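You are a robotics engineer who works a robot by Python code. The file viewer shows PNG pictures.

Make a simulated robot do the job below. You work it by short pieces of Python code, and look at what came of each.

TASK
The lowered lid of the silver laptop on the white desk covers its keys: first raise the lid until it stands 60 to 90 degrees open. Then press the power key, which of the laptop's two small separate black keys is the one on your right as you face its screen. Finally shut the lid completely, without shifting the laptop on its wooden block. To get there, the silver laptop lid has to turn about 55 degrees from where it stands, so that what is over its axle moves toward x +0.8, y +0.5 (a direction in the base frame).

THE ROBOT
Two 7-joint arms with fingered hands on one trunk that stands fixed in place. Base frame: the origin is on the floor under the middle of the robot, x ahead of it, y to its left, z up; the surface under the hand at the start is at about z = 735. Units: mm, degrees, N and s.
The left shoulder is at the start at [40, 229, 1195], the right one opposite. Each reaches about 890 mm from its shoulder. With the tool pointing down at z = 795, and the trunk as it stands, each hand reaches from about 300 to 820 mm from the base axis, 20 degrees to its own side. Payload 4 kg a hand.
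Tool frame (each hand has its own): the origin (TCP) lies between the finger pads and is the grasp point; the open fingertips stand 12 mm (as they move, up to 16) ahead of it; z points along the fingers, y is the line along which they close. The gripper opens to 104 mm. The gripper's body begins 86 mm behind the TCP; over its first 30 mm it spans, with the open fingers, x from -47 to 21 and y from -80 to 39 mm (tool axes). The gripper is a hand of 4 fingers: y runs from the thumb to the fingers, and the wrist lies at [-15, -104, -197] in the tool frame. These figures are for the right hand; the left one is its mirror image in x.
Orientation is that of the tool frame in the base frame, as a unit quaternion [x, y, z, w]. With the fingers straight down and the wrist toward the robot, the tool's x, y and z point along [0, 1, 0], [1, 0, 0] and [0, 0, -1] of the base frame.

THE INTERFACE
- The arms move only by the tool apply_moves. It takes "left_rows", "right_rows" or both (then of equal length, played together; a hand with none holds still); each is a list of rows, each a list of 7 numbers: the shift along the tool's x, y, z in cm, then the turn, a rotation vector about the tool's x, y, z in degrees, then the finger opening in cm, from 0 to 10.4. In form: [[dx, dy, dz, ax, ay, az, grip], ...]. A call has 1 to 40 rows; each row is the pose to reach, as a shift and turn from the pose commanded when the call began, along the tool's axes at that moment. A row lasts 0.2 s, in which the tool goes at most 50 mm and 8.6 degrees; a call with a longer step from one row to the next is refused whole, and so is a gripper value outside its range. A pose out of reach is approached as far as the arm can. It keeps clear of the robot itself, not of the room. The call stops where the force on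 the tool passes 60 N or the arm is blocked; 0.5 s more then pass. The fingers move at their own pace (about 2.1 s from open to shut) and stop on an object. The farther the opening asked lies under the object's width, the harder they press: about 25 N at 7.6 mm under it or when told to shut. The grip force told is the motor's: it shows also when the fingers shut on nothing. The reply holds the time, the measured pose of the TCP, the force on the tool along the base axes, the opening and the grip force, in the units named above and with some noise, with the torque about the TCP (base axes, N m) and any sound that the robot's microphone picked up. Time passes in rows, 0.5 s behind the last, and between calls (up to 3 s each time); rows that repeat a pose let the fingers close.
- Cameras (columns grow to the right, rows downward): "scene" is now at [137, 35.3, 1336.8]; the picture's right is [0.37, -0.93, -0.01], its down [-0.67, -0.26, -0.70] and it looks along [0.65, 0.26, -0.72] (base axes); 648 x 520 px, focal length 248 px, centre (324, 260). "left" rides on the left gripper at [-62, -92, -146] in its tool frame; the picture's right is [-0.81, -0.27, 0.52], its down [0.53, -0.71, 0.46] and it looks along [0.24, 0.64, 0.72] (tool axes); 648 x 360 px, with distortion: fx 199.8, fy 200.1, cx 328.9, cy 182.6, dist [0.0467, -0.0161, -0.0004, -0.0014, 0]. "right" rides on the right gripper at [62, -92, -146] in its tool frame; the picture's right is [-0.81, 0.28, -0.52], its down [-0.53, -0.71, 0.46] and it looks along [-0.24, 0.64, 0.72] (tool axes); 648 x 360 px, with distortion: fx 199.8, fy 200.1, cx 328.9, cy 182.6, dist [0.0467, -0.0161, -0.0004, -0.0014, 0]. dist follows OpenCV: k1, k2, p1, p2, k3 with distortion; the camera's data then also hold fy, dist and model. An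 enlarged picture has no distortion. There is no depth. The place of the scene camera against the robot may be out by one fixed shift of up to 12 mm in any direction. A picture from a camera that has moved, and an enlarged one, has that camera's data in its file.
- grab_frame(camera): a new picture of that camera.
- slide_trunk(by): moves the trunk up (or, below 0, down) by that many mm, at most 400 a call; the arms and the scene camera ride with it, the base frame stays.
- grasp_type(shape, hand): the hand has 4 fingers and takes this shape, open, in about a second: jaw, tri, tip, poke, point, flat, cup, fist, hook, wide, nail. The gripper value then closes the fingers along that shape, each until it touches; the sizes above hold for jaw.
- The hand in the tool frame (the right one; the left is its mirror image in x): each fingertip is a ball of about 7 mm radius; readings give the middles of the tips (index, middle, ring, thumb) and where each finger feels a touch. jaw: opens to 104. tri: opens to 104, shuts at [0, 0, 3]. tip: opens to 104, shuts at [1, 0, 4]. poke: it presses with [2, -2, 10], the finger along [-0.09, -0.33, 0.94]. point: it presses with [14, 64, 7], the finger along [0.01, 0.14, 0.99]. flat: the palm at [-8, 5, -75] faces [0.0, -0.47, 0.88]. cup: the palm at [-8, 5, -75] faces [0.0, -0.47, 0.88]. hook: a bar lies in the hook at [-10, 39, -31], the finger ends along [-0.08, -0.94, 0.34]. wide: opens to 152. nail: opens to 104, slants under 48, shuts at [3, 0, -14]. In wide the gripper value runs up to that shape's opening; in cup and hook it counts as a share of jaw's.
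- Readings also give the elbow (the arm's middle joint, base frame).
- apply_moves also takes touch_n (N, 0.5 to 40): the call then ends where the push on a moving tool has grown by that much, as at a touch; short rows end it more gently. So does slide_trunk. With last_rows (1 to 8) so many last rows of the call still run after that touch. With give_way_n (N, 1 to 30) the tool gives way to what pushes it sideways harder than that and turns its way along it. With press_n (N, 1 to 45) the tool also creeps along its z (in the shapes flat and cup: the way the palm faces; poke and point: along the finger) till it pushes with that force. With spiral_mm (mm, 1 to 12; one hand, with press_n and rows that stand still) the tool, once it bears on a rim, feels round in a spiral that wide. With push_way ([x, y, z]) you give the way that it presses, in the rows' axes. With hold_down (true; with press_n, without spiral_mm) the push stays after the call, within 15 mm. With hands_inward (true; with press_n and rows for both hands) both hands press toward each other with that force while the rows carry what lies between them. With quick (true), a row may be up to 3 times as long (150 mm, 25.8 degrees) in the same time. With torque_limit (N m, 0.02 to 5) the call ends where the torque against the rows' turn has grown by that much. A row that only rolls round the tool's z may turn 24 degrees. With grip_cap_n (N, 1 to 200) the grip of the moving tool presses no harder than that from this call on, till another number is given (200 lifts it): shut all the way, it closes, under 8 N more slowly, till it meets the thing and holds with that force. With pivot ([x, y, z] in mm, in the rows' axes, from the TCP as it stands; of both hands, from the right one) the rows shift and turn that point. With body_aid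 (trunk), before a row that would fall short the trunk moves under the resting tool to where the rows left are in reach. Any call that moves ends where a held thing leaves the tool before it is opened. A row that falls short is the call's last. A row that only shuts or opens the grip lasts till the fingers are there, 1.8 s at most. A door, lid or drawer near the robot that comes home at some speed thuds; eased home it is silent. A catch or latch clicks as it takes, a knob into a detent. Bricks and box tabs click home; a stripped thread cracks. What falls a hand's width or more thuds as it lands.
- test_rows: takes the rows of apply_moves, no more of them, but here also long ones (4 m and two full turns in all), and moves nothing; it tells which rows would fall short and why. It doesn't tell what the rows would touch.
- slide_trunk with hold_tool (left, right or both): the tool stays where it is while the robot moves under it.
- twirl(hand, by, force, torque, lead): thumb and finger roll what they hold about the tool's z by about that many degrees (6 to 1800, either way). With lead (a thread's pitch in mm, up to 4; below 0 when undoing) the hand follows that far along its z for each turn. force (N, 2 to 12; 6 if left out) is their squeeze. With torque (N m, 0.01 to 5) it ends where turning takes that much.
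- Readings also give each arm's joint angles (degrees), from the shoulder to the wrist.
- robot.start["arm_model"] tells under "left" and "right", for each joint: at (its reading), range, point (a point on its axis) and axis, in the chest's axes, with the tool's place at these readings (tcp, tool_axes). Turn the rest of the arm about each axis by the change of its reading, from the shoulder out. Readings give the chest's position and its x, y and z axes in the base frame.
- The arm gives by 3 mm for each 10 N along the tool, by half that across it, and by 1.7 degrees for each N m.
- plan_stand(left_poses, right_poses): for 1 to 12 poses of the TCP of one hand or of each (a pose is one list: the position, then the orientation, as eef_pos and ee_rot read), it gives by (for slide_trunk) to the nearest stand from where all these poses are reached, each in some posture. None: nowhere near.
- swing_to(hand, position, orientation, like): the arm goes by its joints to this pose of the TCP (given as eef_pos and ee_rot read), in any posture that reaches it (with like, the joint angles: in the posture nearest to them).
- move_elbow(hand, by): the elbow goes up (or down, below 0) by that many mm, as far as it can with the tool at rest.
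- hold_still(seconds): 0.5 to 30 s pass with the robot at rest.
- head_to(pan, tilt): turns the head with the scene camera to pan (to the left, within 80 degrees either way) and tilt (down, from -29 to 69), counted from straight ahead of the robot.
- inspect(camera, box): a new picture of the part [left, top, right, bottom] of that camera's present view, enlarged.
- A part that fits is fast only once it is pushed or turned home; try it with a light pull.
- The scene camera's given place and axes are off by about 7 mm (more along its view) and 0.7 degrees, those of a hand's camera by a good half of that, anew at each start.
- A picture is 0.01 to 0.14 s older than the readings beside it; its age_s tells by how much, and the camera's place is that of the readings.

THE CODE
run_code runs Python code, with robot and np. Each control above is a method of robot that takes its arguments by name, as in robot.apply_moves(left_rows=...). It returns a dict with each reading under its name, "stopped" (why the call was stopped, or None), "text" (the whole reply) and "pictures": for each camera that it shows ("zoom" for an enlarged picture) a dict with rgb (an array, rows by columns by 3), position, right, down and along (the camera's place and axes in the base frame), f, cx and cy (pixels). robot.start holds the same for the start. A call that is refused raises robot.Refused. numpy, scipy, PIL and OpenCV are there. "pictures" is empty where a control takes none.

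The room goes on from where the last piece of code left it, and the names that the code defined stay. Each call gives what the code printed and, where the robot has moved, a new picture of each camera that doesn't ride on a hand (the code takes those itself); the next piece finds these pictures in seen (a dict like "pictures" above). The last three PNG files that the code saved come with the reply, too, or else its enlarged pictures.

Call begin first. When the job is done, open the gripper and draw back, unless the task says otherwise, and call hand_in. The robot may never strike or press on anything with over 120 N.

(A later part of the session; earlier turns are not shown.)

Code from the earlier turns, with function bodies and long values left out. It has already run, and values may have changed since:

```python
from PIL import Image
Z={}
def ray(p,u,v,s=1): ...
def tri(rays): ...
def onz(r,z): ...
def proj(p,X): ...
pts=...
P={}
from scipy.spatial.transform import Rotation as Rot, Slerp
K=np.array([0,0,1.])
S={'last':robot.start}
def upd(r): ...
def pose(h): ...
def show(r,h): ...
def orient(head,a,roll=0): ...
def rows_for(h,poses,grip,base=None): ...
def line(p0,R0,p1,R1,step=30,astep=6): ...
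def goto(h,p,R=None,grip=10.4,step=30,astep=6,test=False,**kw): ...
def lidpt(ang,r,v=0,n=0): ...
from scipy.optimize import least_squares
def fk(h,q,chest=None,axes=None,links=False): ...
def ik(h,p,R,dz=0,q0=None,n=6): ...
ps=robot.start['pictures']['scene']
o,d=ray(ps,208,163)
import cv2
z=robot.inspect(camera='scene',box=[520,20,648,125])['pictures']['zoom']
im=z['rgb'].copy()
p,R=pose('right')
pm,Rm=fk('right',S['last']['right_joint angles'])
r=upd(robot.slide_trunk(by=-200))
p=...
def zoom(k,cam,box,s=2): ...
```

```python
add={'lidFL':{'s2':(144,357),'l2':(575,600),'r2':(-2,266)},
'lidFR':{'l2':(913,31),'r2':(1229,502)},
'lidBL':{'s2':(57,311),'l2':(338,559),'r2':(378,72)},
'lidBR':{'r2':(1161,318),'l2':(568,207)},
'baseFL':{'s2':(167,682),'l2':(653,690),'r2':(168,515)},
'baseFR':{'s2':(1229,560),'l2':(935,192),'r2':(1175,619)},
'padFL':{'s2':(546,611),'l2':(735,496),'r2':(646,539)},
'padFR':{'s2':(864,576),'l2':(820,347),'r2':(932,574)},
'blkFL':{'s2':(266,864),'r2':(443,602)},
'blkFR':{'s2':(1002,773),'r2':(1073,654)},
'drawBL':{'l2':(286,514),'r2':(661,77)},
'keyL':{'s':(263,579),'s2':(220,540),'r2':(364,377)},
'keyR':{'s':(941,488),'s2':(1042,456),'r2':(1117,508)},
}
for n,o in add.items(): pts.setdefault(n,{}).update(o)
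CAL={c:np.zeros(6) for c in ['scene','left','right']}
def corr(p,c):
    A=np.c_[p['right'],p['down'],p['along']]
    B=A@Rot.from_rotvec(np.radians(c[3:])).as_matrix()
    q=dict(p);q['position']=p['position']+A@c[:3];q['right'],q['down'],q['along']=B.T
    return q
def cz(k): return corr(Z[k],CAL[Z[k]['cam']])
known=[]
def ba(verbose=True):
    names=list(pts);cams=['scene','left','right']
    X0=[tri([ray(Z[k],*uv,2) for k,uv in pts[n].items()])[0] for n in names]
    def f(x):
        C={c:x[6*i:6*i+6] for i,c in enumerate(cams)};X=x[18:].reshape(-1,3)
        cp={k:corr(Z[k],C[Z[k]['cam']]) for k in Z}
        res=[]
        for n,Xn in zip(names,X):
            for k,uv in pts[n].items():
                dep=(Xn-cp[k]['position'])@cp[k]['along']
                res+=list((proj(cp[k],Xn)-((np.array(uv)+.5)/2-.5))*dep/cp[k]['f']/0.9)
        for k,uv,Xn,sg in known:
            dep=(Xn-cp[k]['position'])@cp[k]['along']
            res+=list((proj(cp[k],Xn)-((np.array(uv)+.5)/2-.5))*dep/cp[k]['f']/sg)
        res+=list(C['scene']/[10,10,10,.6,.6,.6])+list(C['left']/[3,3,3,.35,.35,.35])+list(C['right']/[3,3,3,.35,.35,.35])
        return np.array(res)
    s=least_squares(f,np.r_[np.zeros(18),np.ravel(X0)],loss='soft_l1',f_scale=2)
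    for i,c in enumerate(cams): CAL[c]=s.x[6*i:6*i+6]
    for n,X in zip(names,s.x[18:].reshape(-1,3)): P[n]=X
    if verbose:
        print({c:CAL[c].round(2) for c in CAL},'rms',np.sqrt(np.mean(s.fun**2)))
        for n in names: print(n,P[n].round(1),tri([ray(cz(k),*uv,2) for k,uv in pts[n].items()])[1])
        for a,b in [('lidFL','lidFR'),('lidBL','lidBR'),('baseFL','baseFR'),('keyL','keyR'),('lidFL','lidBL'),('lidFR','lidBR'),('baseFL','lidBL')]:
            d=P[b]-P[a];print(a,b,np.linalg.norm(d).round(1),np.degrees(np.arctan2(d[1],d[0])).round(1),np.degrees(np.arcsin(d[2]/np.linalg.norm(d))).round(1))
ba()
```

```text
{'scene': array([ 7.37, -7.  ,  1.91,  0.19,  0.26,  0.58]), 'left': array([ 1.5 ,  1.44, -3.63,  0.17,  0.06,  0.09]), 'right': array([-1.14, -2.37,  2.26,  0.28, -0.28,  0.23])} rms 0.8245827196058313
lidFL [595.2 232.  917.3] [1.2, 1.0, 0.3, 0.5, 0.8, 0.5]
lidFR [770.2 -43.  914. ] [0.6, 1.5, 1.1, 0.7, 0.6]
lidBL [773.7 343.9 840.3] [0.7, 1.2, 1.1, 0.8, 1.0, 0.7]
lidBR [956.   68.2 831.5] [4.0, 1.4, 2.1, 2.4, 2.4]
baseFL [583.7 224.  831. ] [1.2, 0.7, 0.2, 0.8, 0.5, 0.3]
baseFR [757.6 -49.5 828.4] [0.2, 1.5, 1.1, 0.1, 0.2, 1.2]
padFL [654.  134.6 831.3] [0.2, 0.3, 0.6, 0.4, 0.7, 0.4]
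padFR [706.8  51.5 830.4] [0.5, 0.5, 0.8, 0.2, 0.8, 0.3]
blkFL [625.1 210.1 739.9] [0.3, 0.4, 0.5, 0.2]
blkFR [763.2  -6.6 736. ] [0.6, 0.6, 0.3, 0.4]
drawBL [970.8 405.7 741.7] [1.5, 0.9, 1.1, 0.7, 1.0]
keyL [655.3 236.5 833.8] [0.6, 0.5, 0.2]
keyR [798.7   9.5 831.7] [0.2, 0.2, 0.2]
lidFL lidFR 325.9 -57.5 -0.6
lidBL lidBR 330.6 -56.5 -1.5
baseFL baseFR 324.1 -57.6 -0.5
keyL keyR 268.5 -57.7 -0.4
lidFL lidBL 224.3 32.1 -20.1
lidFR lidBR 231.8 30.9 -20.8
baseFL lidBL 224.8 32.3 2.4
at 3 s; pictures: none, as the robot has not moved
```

```python
hd=32.4
U=np.array([np.cos(np.radians(hd)),np.sin(np.radians(hd)),0]);V=np.cross(K,U)
Fm=(P['lidFL']+P['lidFR'])/2; Bm=(P['baseFL']+P['baseFR'])/2
H=Bm+U*223; H[2]=833
print(H,Fm, lidpt(20,224,0,5))
goto('right',[600,-280,1070],orient(25,80),test=True)
for he in [32,20,10]:
    print(he); goto('left',[600,80,1020],orient(he,25),test=True)
```

```text
[858.95279681 206.69690043 833.        ] [682.69830459  94.4806004  915.6336611 ] [682.67312907  94.82642152 914.31097521]
every row is in reach
right fingertips at the last pose, as now bent (base frame): [[649.0, -250.0, 1078.0], [657.0, -265.0, 1077.0], [664.0, -281.0, 1081.0], [547.0, -304.0, 1059.0]]
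32
every row is in reach
left fingertips at the last pose, as now bent (base frame): [[626.0, 90.0, 1070.0], [618.0, 105.0, 1071.0], [607.0, 118.0, 1073.0], [580.0, 69.0, 965.0]]
20
every row is in reach
left fingertips at the last pose, as now bent (base frame): [[628.0, 85.0, 1070.0], [623.0, 101.0, 1071.0], [614.0, 116.0, 1073.0], [578.0, 73.0, 965.0]]
10
every row is in reach
left fingertips at the last pose, as now bent (base frame): [[628.0, 80.0, 1070.0], [626.0, 97.0, 1071.0], [620.0, 113.0, 1073.0], [577.0, 77.0, 965.0]]
at 3 s; pictures: scene
```

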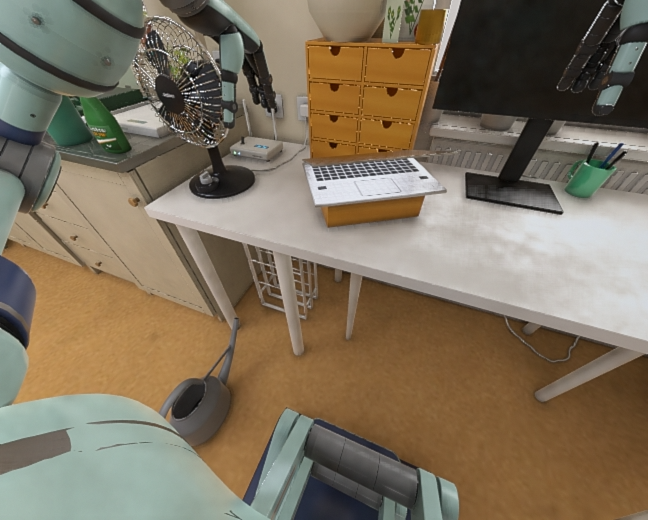

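```python
goto('right',[600,-280,1070],orient(25,80))
goto('left',[600,80,1020],orient(20,25),grip=5.0)
print(S['last']['left_fingertips'])
for c in ['left','right']:
    p=robot.grab_frame(camera=c)['pictures'][c]
    Image.fromarray(p['rgb']).save(c+'.png')
```

```text
t 5.2 stop None pos [599.0, -279.9, 1069.6] F [0.4, 0.0, -0.4] T [-0.01, -0.01, 0.03] open 103.5 j [106.2, 55.1, -68.5, 90.2, -90.8, 77.9, -167.3] elb [248.1, -495.8, 1069.6]
   > right joints allow a turn about the tool's z of: [150.0, 0.0]
t 8.7 stop None pos [602.1, 79.3, 1019.8] F [-0.6, -0.3, -0.4] T [0.0, -0.02, 0.0] open 49.7 j [87.5, 22.4, -83.7, 117.4, -15.9, -113.1, 78.3] elb [367.6, 330.7, 983.7]
   > left joints allow a turn about the tool's z of: [290.0, -80.0]
[[-5.6, 31.8, 4.2], [10.4, 32.1, 3.8], [26.7, 31.4, 0.5], [0.2, -32.7, 2.9]]
at 9 s; pictures: scene, left.png, right.png
```

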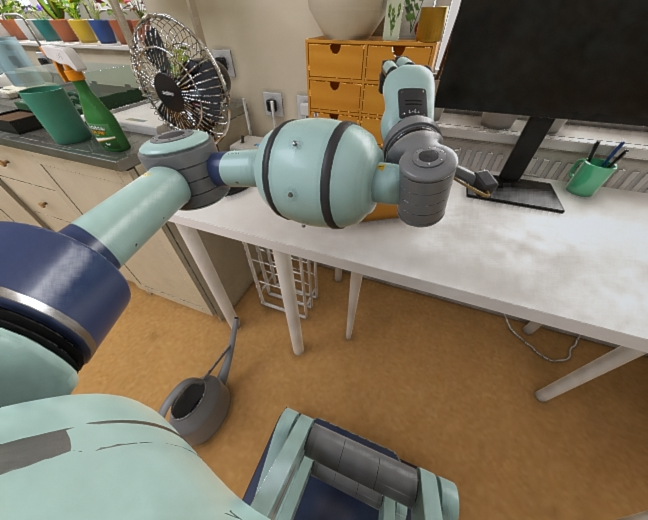

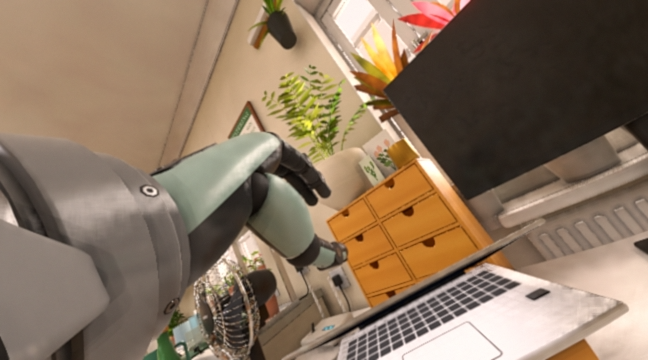

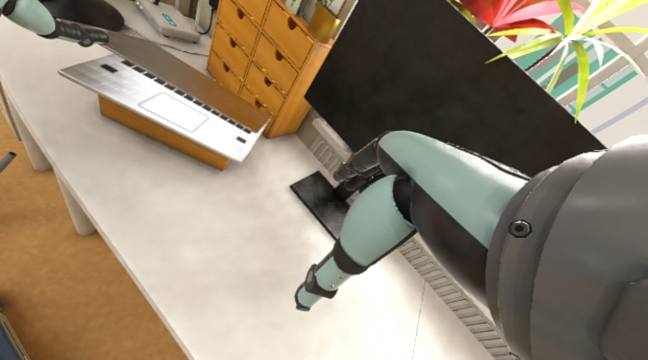

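```python
TH=np.array([0.2,-32.7,2.9])
def thumbpose(ang,r,n,he,a,v=0):
    R=orient(he,a); return lidpt(ang,r,v,n)-R.apply(TH),R
goto('left',*thumbpose(20,272,-18,15,20),grip=5.0,step=20)
arc=[thumbpose(20,204,-18,15,20)]+[thumbpose(an,204,-7,15+(an-20)*0.1,20+(an-20)*0.45) for an in np.arange(20,76,5)]
print(robot.test_rows(left_rows=rows_for('left',arc,5.0))['text'])
for c in ['left','right']:
    p=robot.grab_frame(camera=c)['pictures'][c]
    Image.fromarray(p['rgb']).save(c+'.png')
zoom('l3','left',[280,130,648,360])
```

```text
t 10.1 stop None pos [644.8, 68.9, 940.4] F [-0.2, -0.2, -0.2] T [0.03, 0.02, 0.0] open 49.7 j [80.4, 23.5, -92.8, 108.9, -28.2, -101.2, 89.9] elb [361.6, 338.6, 936.9]
   > left joints allow a turn about the tool's z of: [130.0, -120.0]
every row is in reach
left fingertips at the last pose, as now bent (base frame): [[853.0, 186.0, 1075.0], [847.0, 202.0, 1075.0], [839.0, 216.0, 1077.0], [808.0, 175.0, 1029.0]]
at 10 s; pictures: scene, left.png, right.png, zl3.png
```

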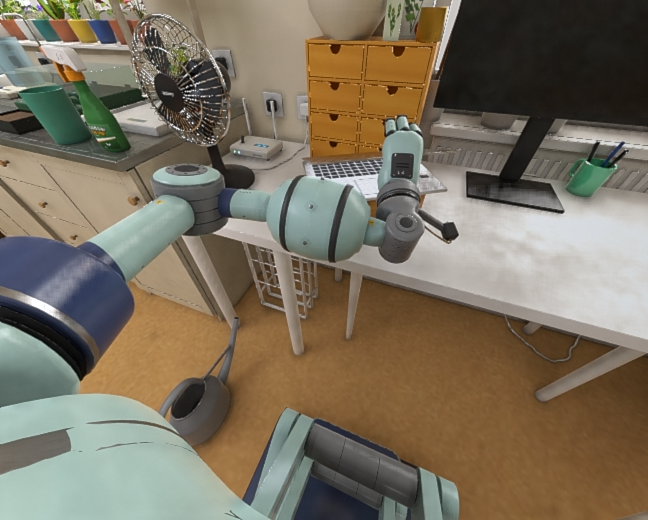

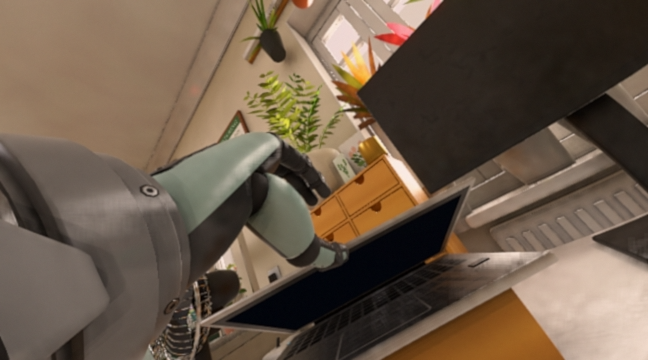

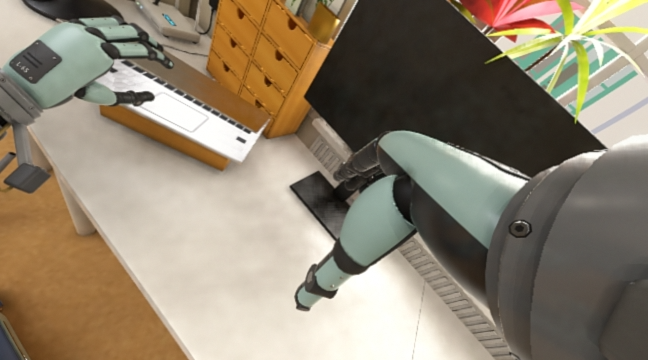

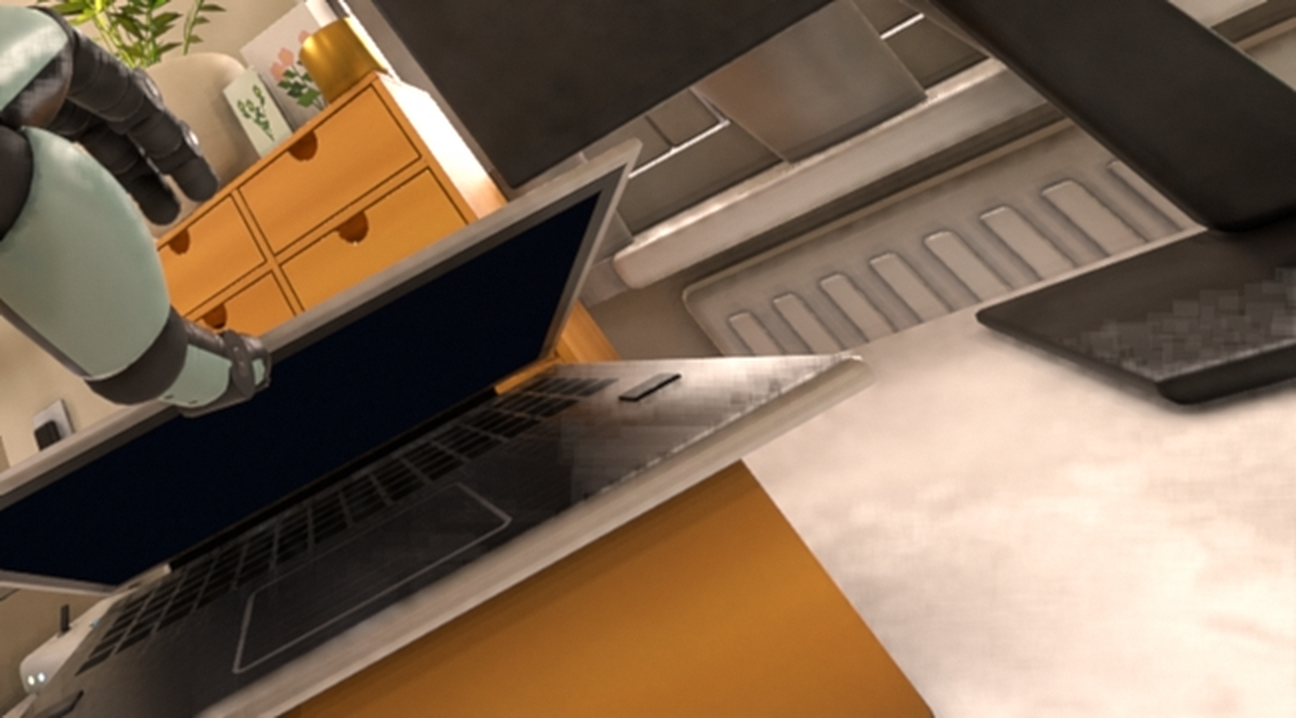

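```python
for n in ['lidFR','keyR','padFL','padFR','baseFR']:
    print(n,(proj(cz('l3'),P[n])*2+.5).round())
zoom('r3','right',[50,30,290,180])
for n in ['lidFR','keyR','padFL','padFR','baseFR','blkFL','blkFR']:
    print(n,(proj(cz('r3'),P[n])*2+.5).round())
p,R=pose('left');print('thumb in r3',(proj(cz('r3'),p+R.apply(TH))*2).round(),'l3',(proj(cz('l3'),p+R.apply(TH))*2).round())
goto('left',*thumbpose(20,206,-19,15,20),grip=5.0,step=5,touch_n=2)
zoom('l4','left',[280,130,648,360])
zoom('r4','right',[50,30,290,180])
```

```text
lidFR [638. 143.]
keyR [650. 389.]
padFL [231. 679.]
padFR [516. 526.]
baseFR [860. 361.]
lidFR [1059.  485.]
keyR [985. 520.]
padFL [504. 361.]
padFR [754. 488.]
baseFR [986. 627.]
blkFL [333. 407.]
blkFR [897. 675.]
thumb in r3 [552. 321.] l3 [240. 359.]
t 13.8 stop None pos [696.8, 101.7, 917.2] F [0.7, -0.2, 0.5] T [-0.02, 0.02, 0.0] open 49.7 j [79.1, 26.4, -92.9, 100.3, -29.0, -91.3, 95.7] elb [355.5, 355.7, 930.2]
   > left joints allow a turn about the tool's z of: [110.0, -140.0]
at 14 s; pictures: scene, zr3.png, zl4.png, zr4.png
```

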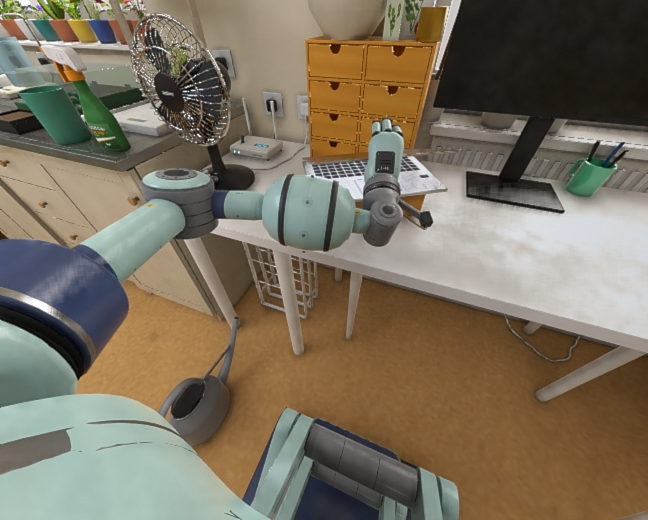

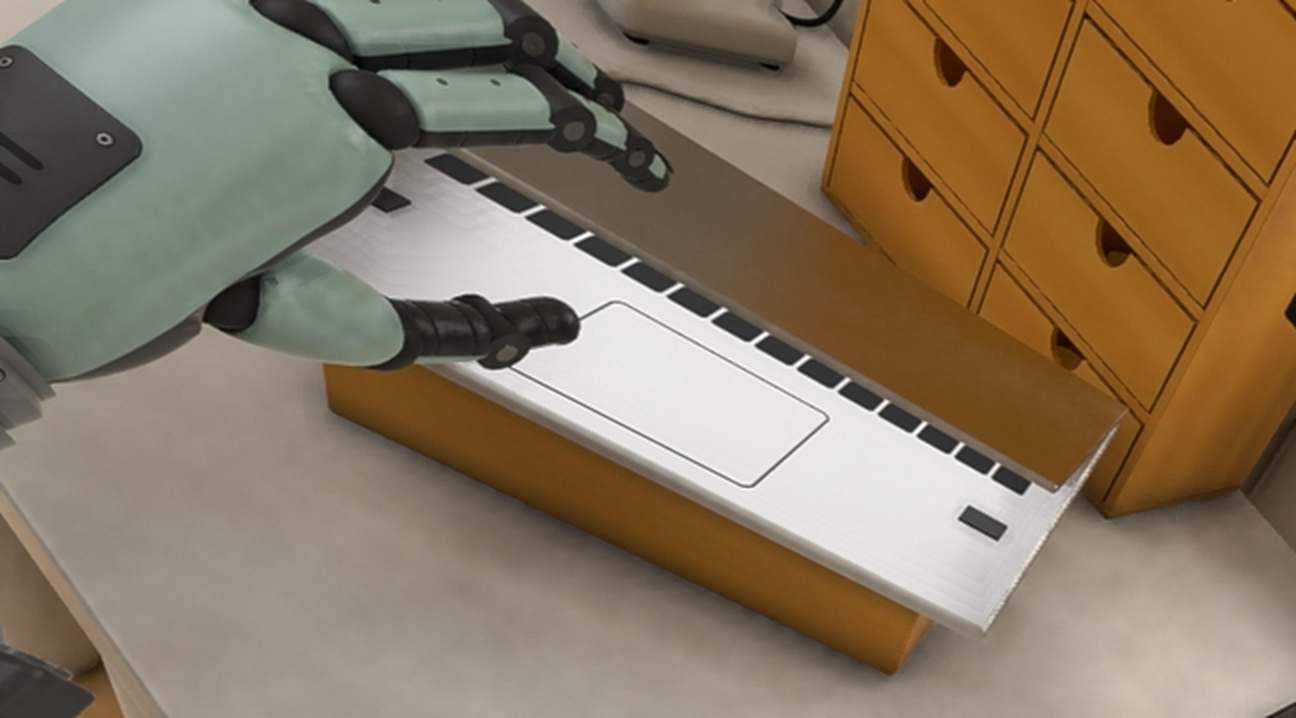

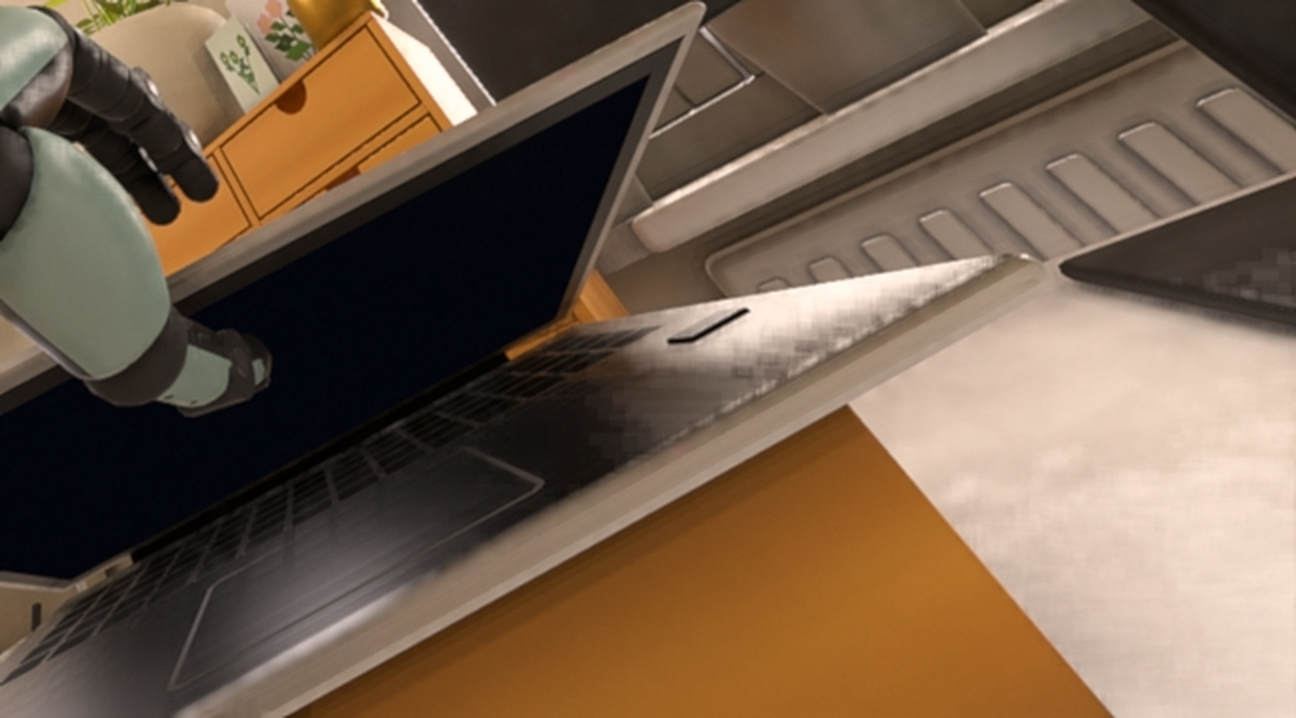

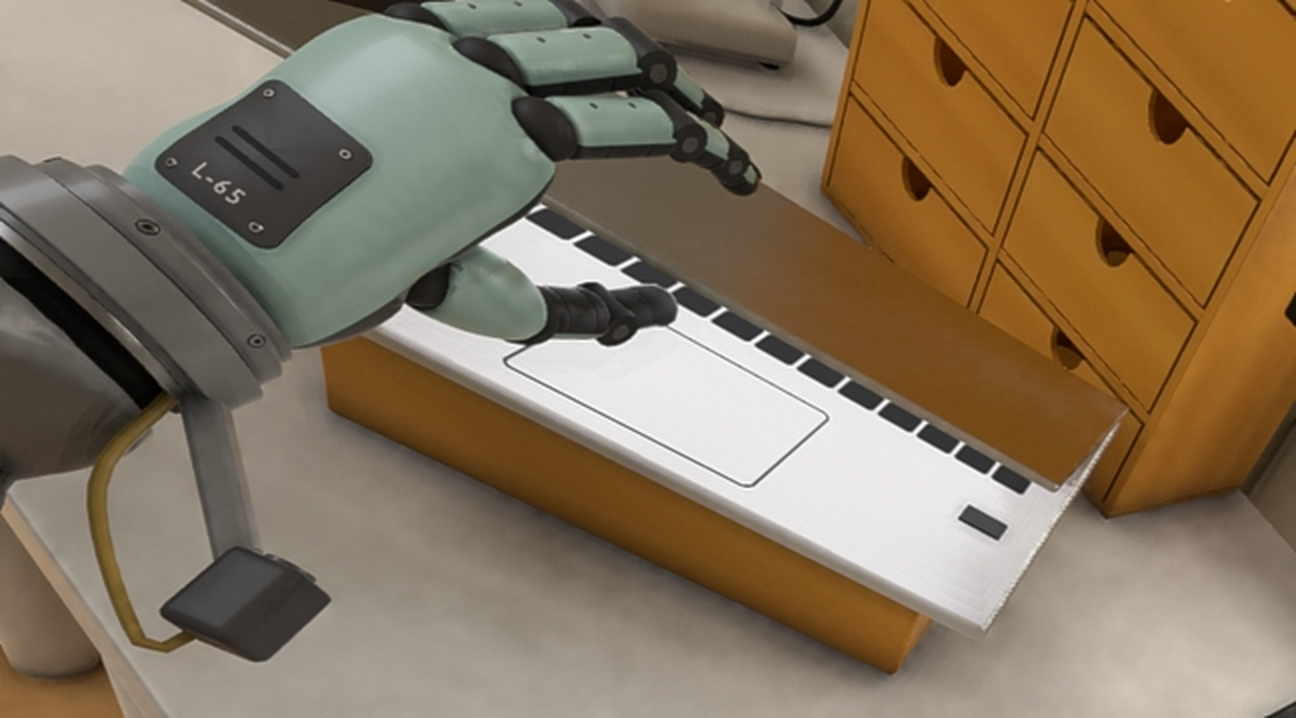

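```python
def lidco(X):
    d=X-H; a=-d@U; b=d[2]; return np.round([np.degrees(np.arctan2(b,a)),np.hypot(a,b),d@V],1)
def tips(h):
    p,R=pose(h); return [p+R.apply(t) for t in S['last'][h+'_fingertips']]
def fl(h):
    F=np.array(S['last'][h+'_wrist_force']); return np.round([F@U,F@V,F[2]],1)
r=goto('left',*thumbpose(20,206,0,15,20),grip=5.0,step=1.5,touch_n=1.5)
print(lidco(tips('left')[3]),fl('left'),r['left_fingertips'])
def arc_to(a0,a1,rr=206,n=-7,d=1.0,grip=5.0,**kw):
    N=int(np.ceil(abs(a1-a0)/d))
    arc=[thumbpose(an,rr,n,15+(an-20)*0.1,20+(an-20)*0.45) for an in np.linspace(a0,a1,N+1)[1:]]
    r=upd(robot.apply_moves(left_rows=rows_for('left',arc,grip),**kw)); show(r,'left')
    print('thumb',lidco(tips('left')[3]),'F(u,v,z)',fl('left'))
    return r
arc_to(20,26,touch_n=10)
zoom('r5','right',[50,30,290,180])
```

```text
t 16.8 stop stopped in row 12 (left hand): the force on the tool changed by as much as was asked; the commanded pose now lies on the row's line, as far along as the tool got pos [702.3, 104.2, 931.9] F [0.4, -0.5, -1.7] T [0.0, 0.0, 0.02] open 51.0 j [80.3, 26.7, -92.2, 100.2, -27.4, -90.5, 95.4] elb [355.5, 357.8, 940.8]
   > left_touch: [-, -, -, [-0.2, -27.8, 2.6]]
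   > left joints allow a turn about the tool's z of: [110.0, -140.0]
   > stopped in row 12 (left hand): the force on the tool changed by as much as was asked; the commanded pose now lies on the row's line, as far along as the tool got
[ 18.8 206.   -0.3] [ 0.1 -0.6 -1.7] [[-5.6, 31.8, 4.2], [10.4, 32.1, 3.8], [26.7, 31.4, 0.5], [-0.1, -33.5, 3.5]]
t 18.4 stop None pos [709.0, 109.0, 948.3] F [-2.0, -0.8, -4.1] T [0.0, 0.02, -0.02] open 49.3 j [81.7, 26.6, -89.5, 99.8, -22.7, -89.5, 92.4] elb [356.6, 356.0, 949.1]
   > left_touch: [-, -, -, [-0.4, -27.3, 2.8]]
   > left joints allow a turn about the tool's z of: [110.0, -140.0]
thumb [ 23.9 205.9   1.1] F(u,v,z) [-2.1  0.4 -4.1]
at 18 s; pictures: scene, zr5.png
```

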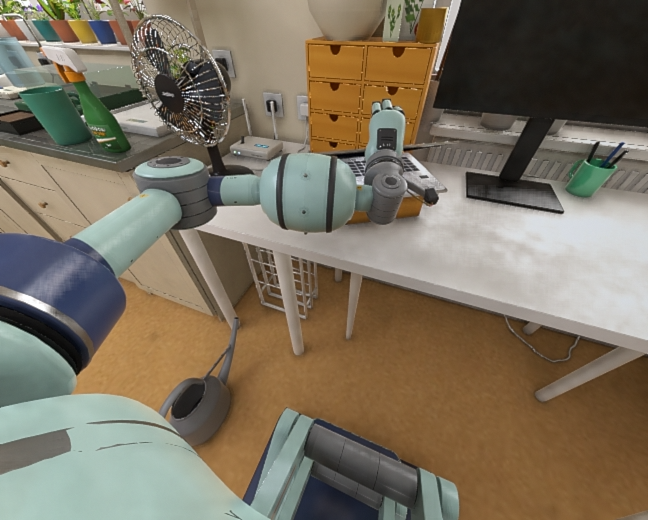

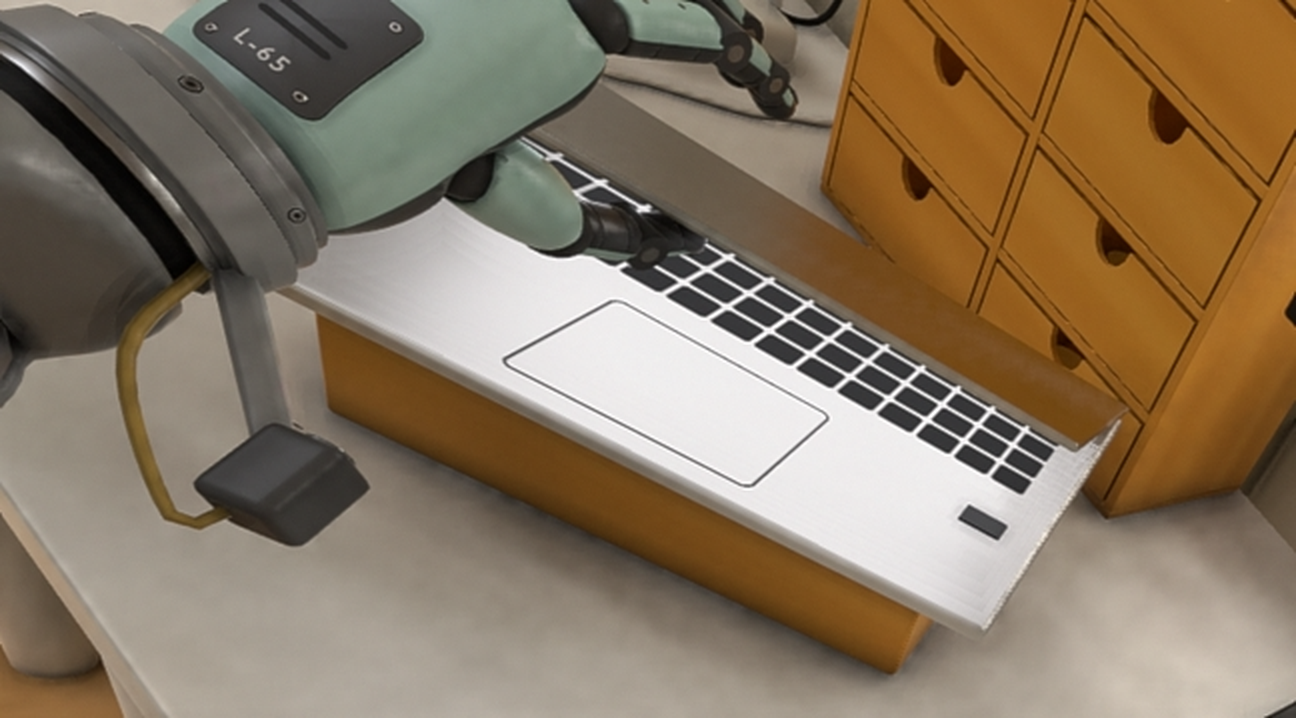

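```python
arc_to(26,38,touch_n=5)
arc_to(38,50,touch_n=5)
zoom('r6','right',[50,30,290,180])
p=robot.grab_frame(camera='left')['pictures']['left'];Image.fromarray(p['rgb']).save('left.png')
```

```text
t 21.3 stop None pos [730.5, 120.5, 983.0] F [-1.9, -0.4, -2.6] T [0.0, 0.04, -0.02] open 49.4 j [85.2, 26.4, -85.0, 96.4, -13.4, -86.1, 87.7] elb [360.5, 355.6, 973.6]
   > left_touch: [-, -, -, [0.8, -26.9, 3.8]]
   > left joints allow a turn about the tool's z of: [90.0, -140.0]
thumb [ 3.55e+01  2.05e+02 -1.00e-01] F(u,v,z) [-1.8  0.7 -2.6]
t 24.1 stop None pos [758.6, 137.1, 1016.3] F [-1.9, -0.5, -3.3] T [0.01, 0.0, -0.02] open 49.2 j [88.7, 25.2, -80.6, 89.4, -4.3, -81.6, 81.7] elb [364.3, 349.5, 996.8]
   > left_touch: [-, -, -, [1.1, -27.2, 3.9]]
   > left joints allow a turn about the tool's z of: [80.0, -100.0]
thumb [ 48.6 206.9  -1.4] F(u,v,z) [-1.9  0.6 -3.3]
at 24 s; pictures: scene, zr6.png, left.png
```

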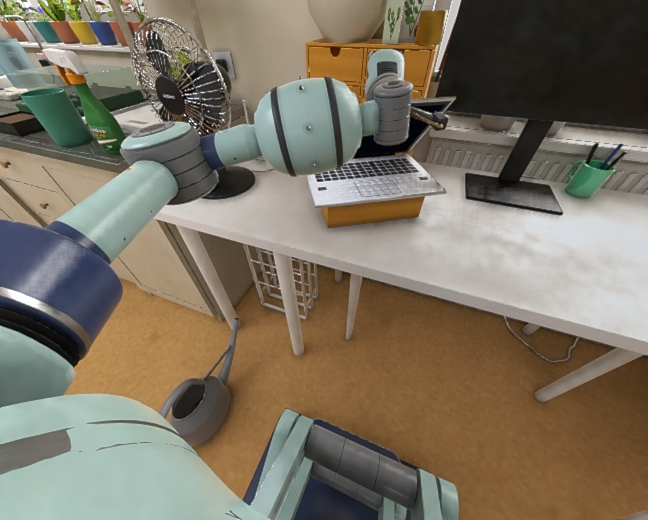

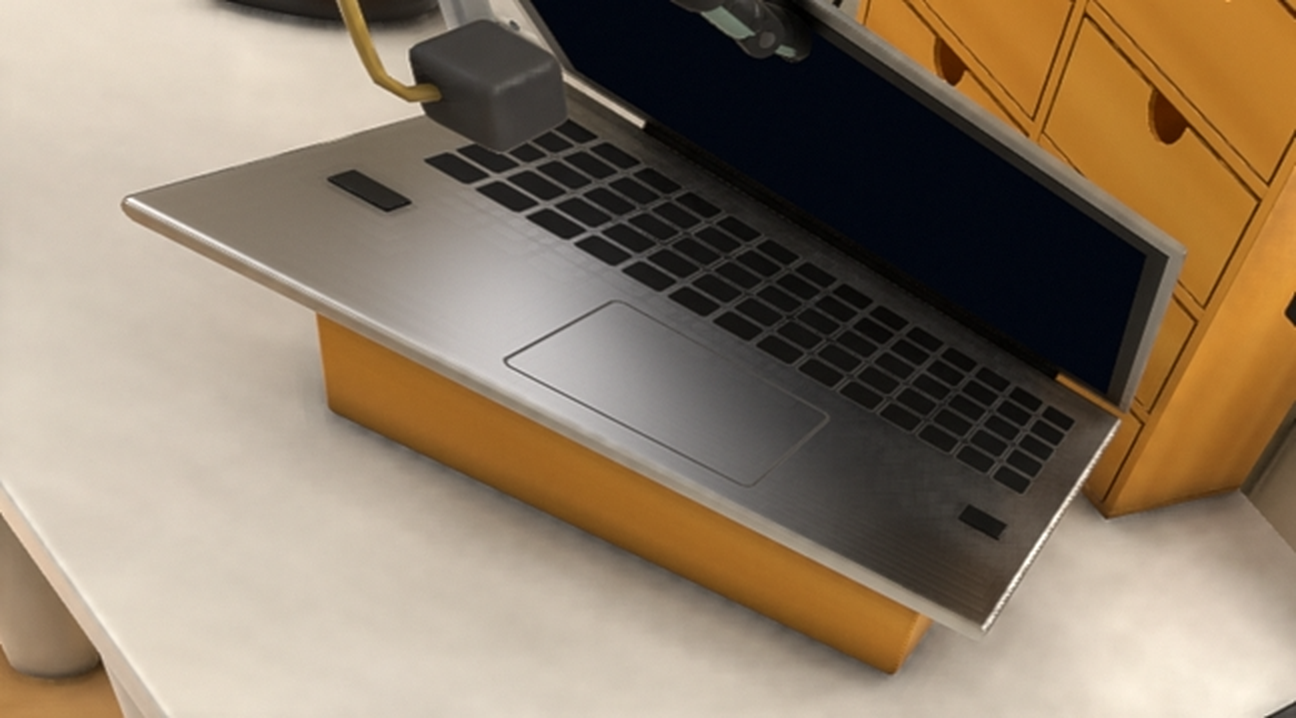

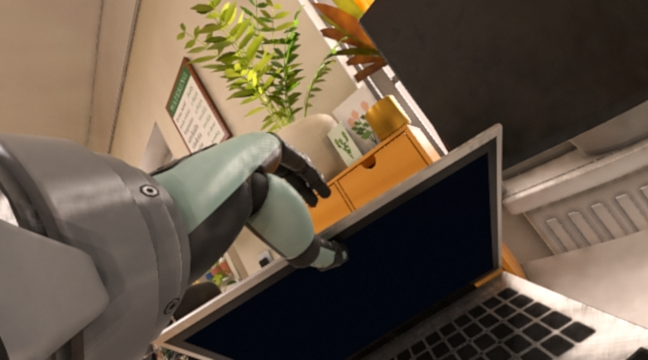

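```python
arc_to(50,63,touch_n=5)
arc_to(63,76,touch_n=5)
zoom('r7','right',[30,0,330,180])
p=robot.grab_frame(camera='left')['pictures']['left'];Image.fromarray(p['rgb']).save('left.png')
```

```text
t 27.2 stop None pos [793.0, 159.2, 1040.7] F [-1.5, -1.9, -1.0] T [-0.06, 0.05, 0.05] open 49.5 j [91.7, 23.2, -77.3, 78.7, 4.4, -75.7, 75.8] elb [364.7, 335.9, 1021.9]
   > left_touch: [-, -, -, [0.8, -27.8, 4.5]]
   > left joints allow a turn about the tool's z of: [120.0, -70.0]
thumb [ 61.2 206.2  -0.3] F(u,v,z) [-2.3 -0.8 -1. ]
t 30.3 stop None pos [829.8, 181.7, 1057.4] F [-1.5, -1.3, -1.7] T [-0.04, -0.01, 0.06] open 49.1 j [94.5, 19.0, -74.3, 63.7, 11.3, -69.1, 68.9] elb [375.3, 313.5, 1039.8]
   > left_touch: [-, -, -, [2.0, -27.0, 6.7]]
   > left joints allow a turn about the tool's z of: [80.0, -40.0]
thumb [ 7.360e+01  2.072e+02 -1.000e-01] F(u,v,z) [-2.  -0.3 -1.7]
at 30 s; pictures: scene, zr7.png, left.png
```

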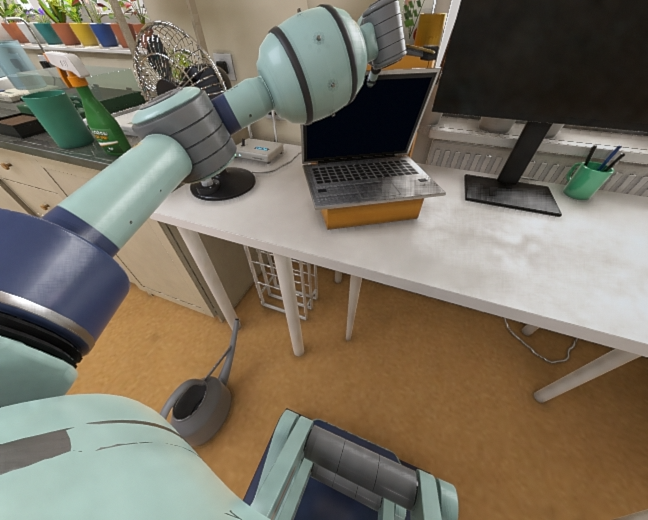

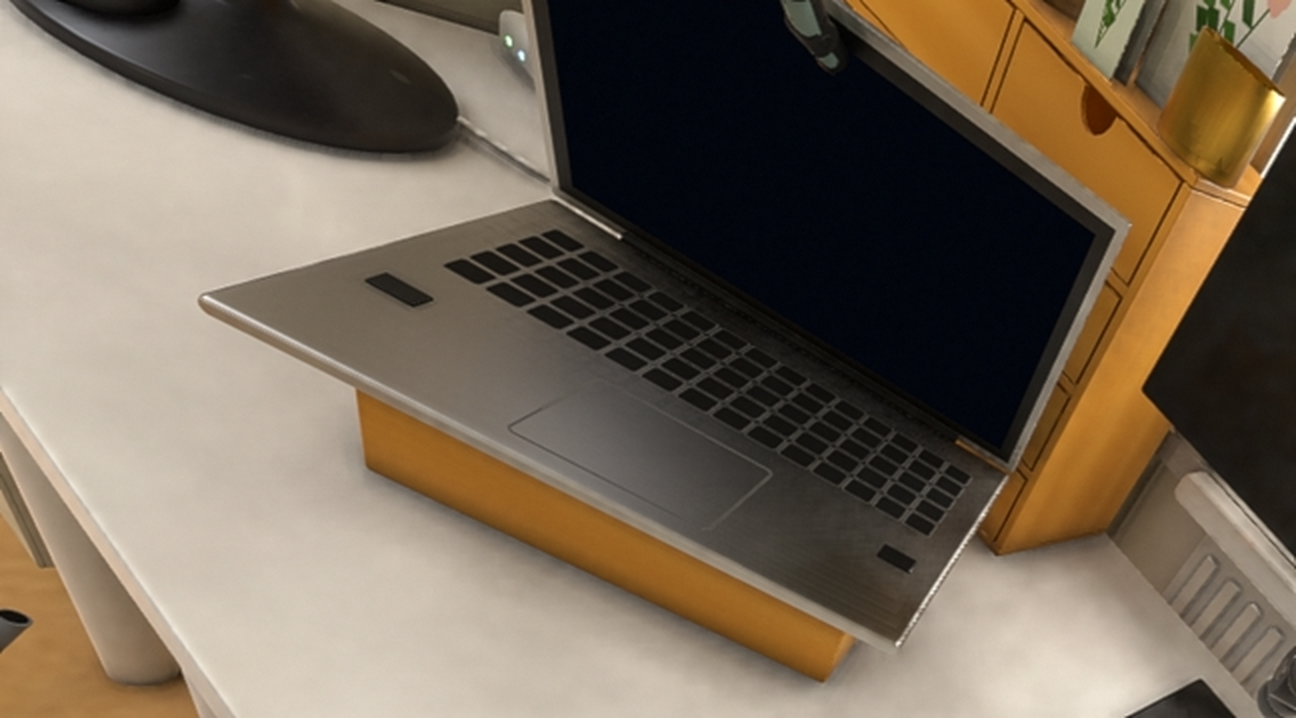

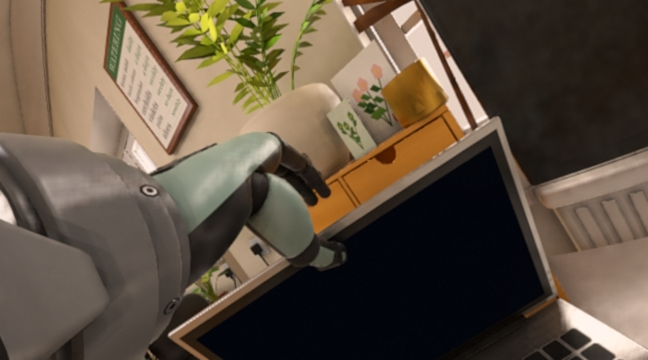

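```python
goto('left',*thumbpose(76,208,-16,20.6,45.2),grip=5.0,step=3)
p,R=pose('left')
goto('left',p+R.apply([0,0,-70]),R,grip=5.0,step=10)
goto('left',[680,60,1050],orient(0,65),grip=5.0,step=20)
r=upd(robot.grasp_type(shape='poke',hand='left'));show(r,'left');print(r['left_fingertips'])
zoom('r8','right',[0,0,330,180])
p=robot.grab_frame(camera='left')['pictures']['left'];Image.fromarray(p['rgb']).save('left.png')
```

```text
t 31.2 stop None pos [823.7, 181.3, 1056.0] F [-0.7, 0.2, -0.5] T [-0.03, 0.0, 0.01] open 48.7 j [94.2, 19.7, -74.2, 66.2, 10.9, -70.6, 69.3] elb [369.2, 319.9, 1036.1]
   > left joints allow a turn about the tool's z of: [90.0, -50.0]
t 33.3 stop None pos [777.9, 163.2, 1105.1] F [-0.4, 0.0, 0.2] T [-0.02, 0.0, 0.02] open 48.9 j [98.0, 21.4, -72.7, 75.8, 14.2, -80.4, 66.7] elb [368.6, 327.0, 1063.3]
   > left joints allow a turn about the tool's z of: [100.0, -60.0]
t 35.2 stop None pos [678.9, 60.2, 1049.1] F [0.1, 0.8, -0.3] T [-0.02, 0.01, 0.03] open 48.9 j [94.9, 22.1, -65.3, 91.6, 38.0, -87.3, 58.8] elb [367.6, 332.9, 1046.4]
   > left joints allow a turn about the tool's z of: [110.0, -100.0]
t 36.8 stop None pos [679.1, 60.4, 1049.3] F [-0.1, 0.5, -0.3] T [-0.02, -0.01, 0.0] open 0.1 j [94.9, 22.1, -65.3, 91.5, 38.0, -87.4, 58.8] elb [369.3, 332.0, 1046.1]
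[[-2.3, 4.2, 3.8], [9.3, -3.3, -41.4], [25.2, -7.3, -48.5], [-10.2, -0.5, -38.4]]
at 37 s; pictures: scene, zr8.png, left.png
```

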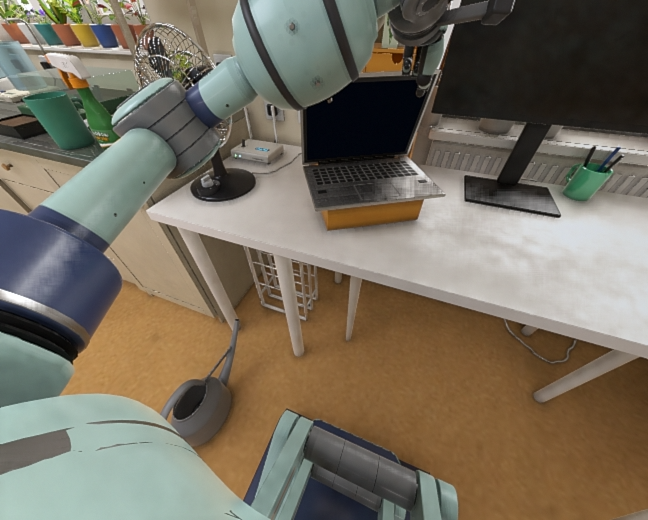

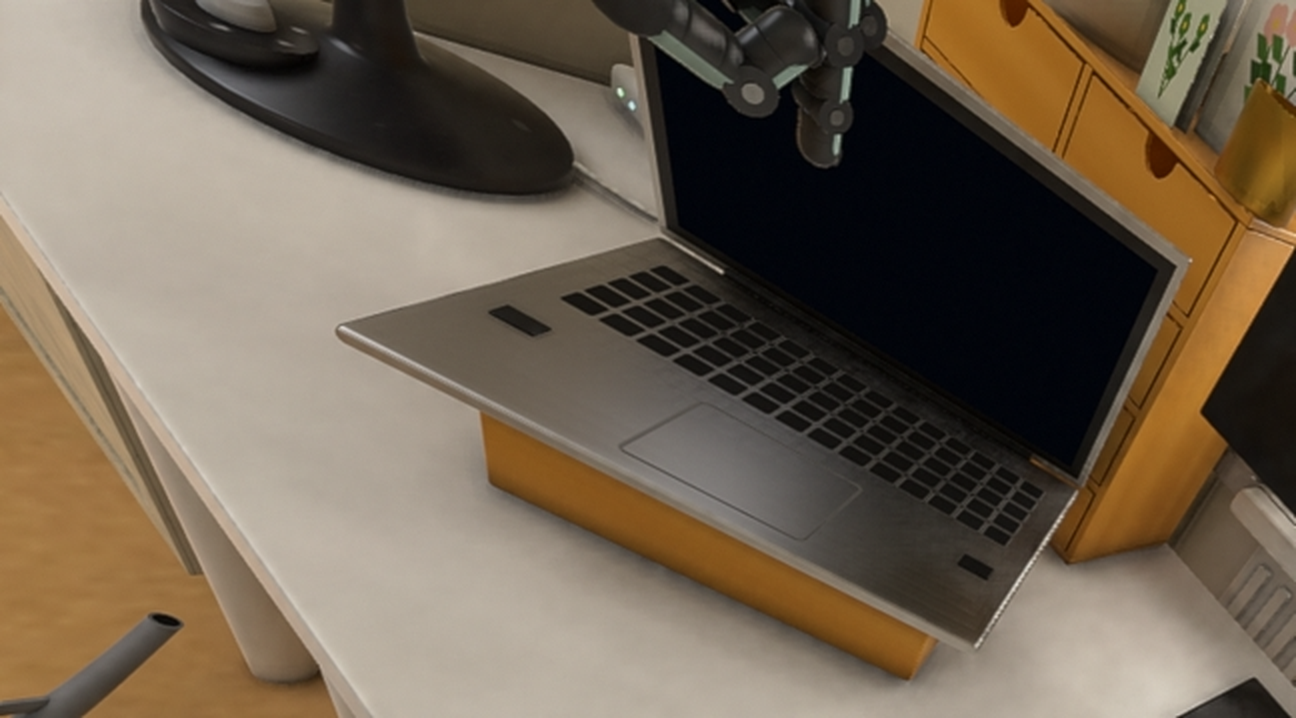

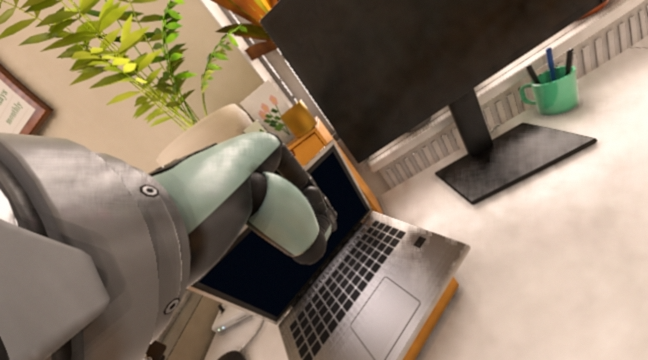

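```python
def onv(r,v):
    o,d=r; return o+d*((v-(o-H)@V)/(d@V))
print('lid corner',lidco(onv(ray(cz('r8'),1189,262,2),-163)))
zoom('l8','left',[300,130,490,300])
print((proj(cz('l8'),P['keyR'])*2+.5).round(),(proj(cz('r8'),P['keyR'])*2+.5).round())
IT=np.array(S['last']['left_fingertips'][0])
Rk=orient(0,62)
key=P['keyR'].copy()
goto('left',key+[0,0,7+25]-Rk.apply(IT),Rk,grip=0.0,test=True)
goto('left',key+[0,0,7]-Rk.apply(IT),Rk,grip=0.0,test=True)
```

```text
lid corner [  82.7  210.9 -163. ]
[757. 478.] [977. 565.]
every row is in reach
left fingertips at the last pose, as now bent (base frame): [[799.0, 9.0, 864.0], [771.0, 20.0, 901.0], [764.0, 36.0, 905.0], [774.0, 1.0, 899.0]]
every row is in reach
left fingertips at the last pose, as now bent (base frame): [[798.0, 9.0, 839.0], [771.0, 20.0, 876.0], [764.0, 36.0, 880.0], [774.0, 1.0, 874.0]]
at 37 s; pictures: scene, zl8.png
```

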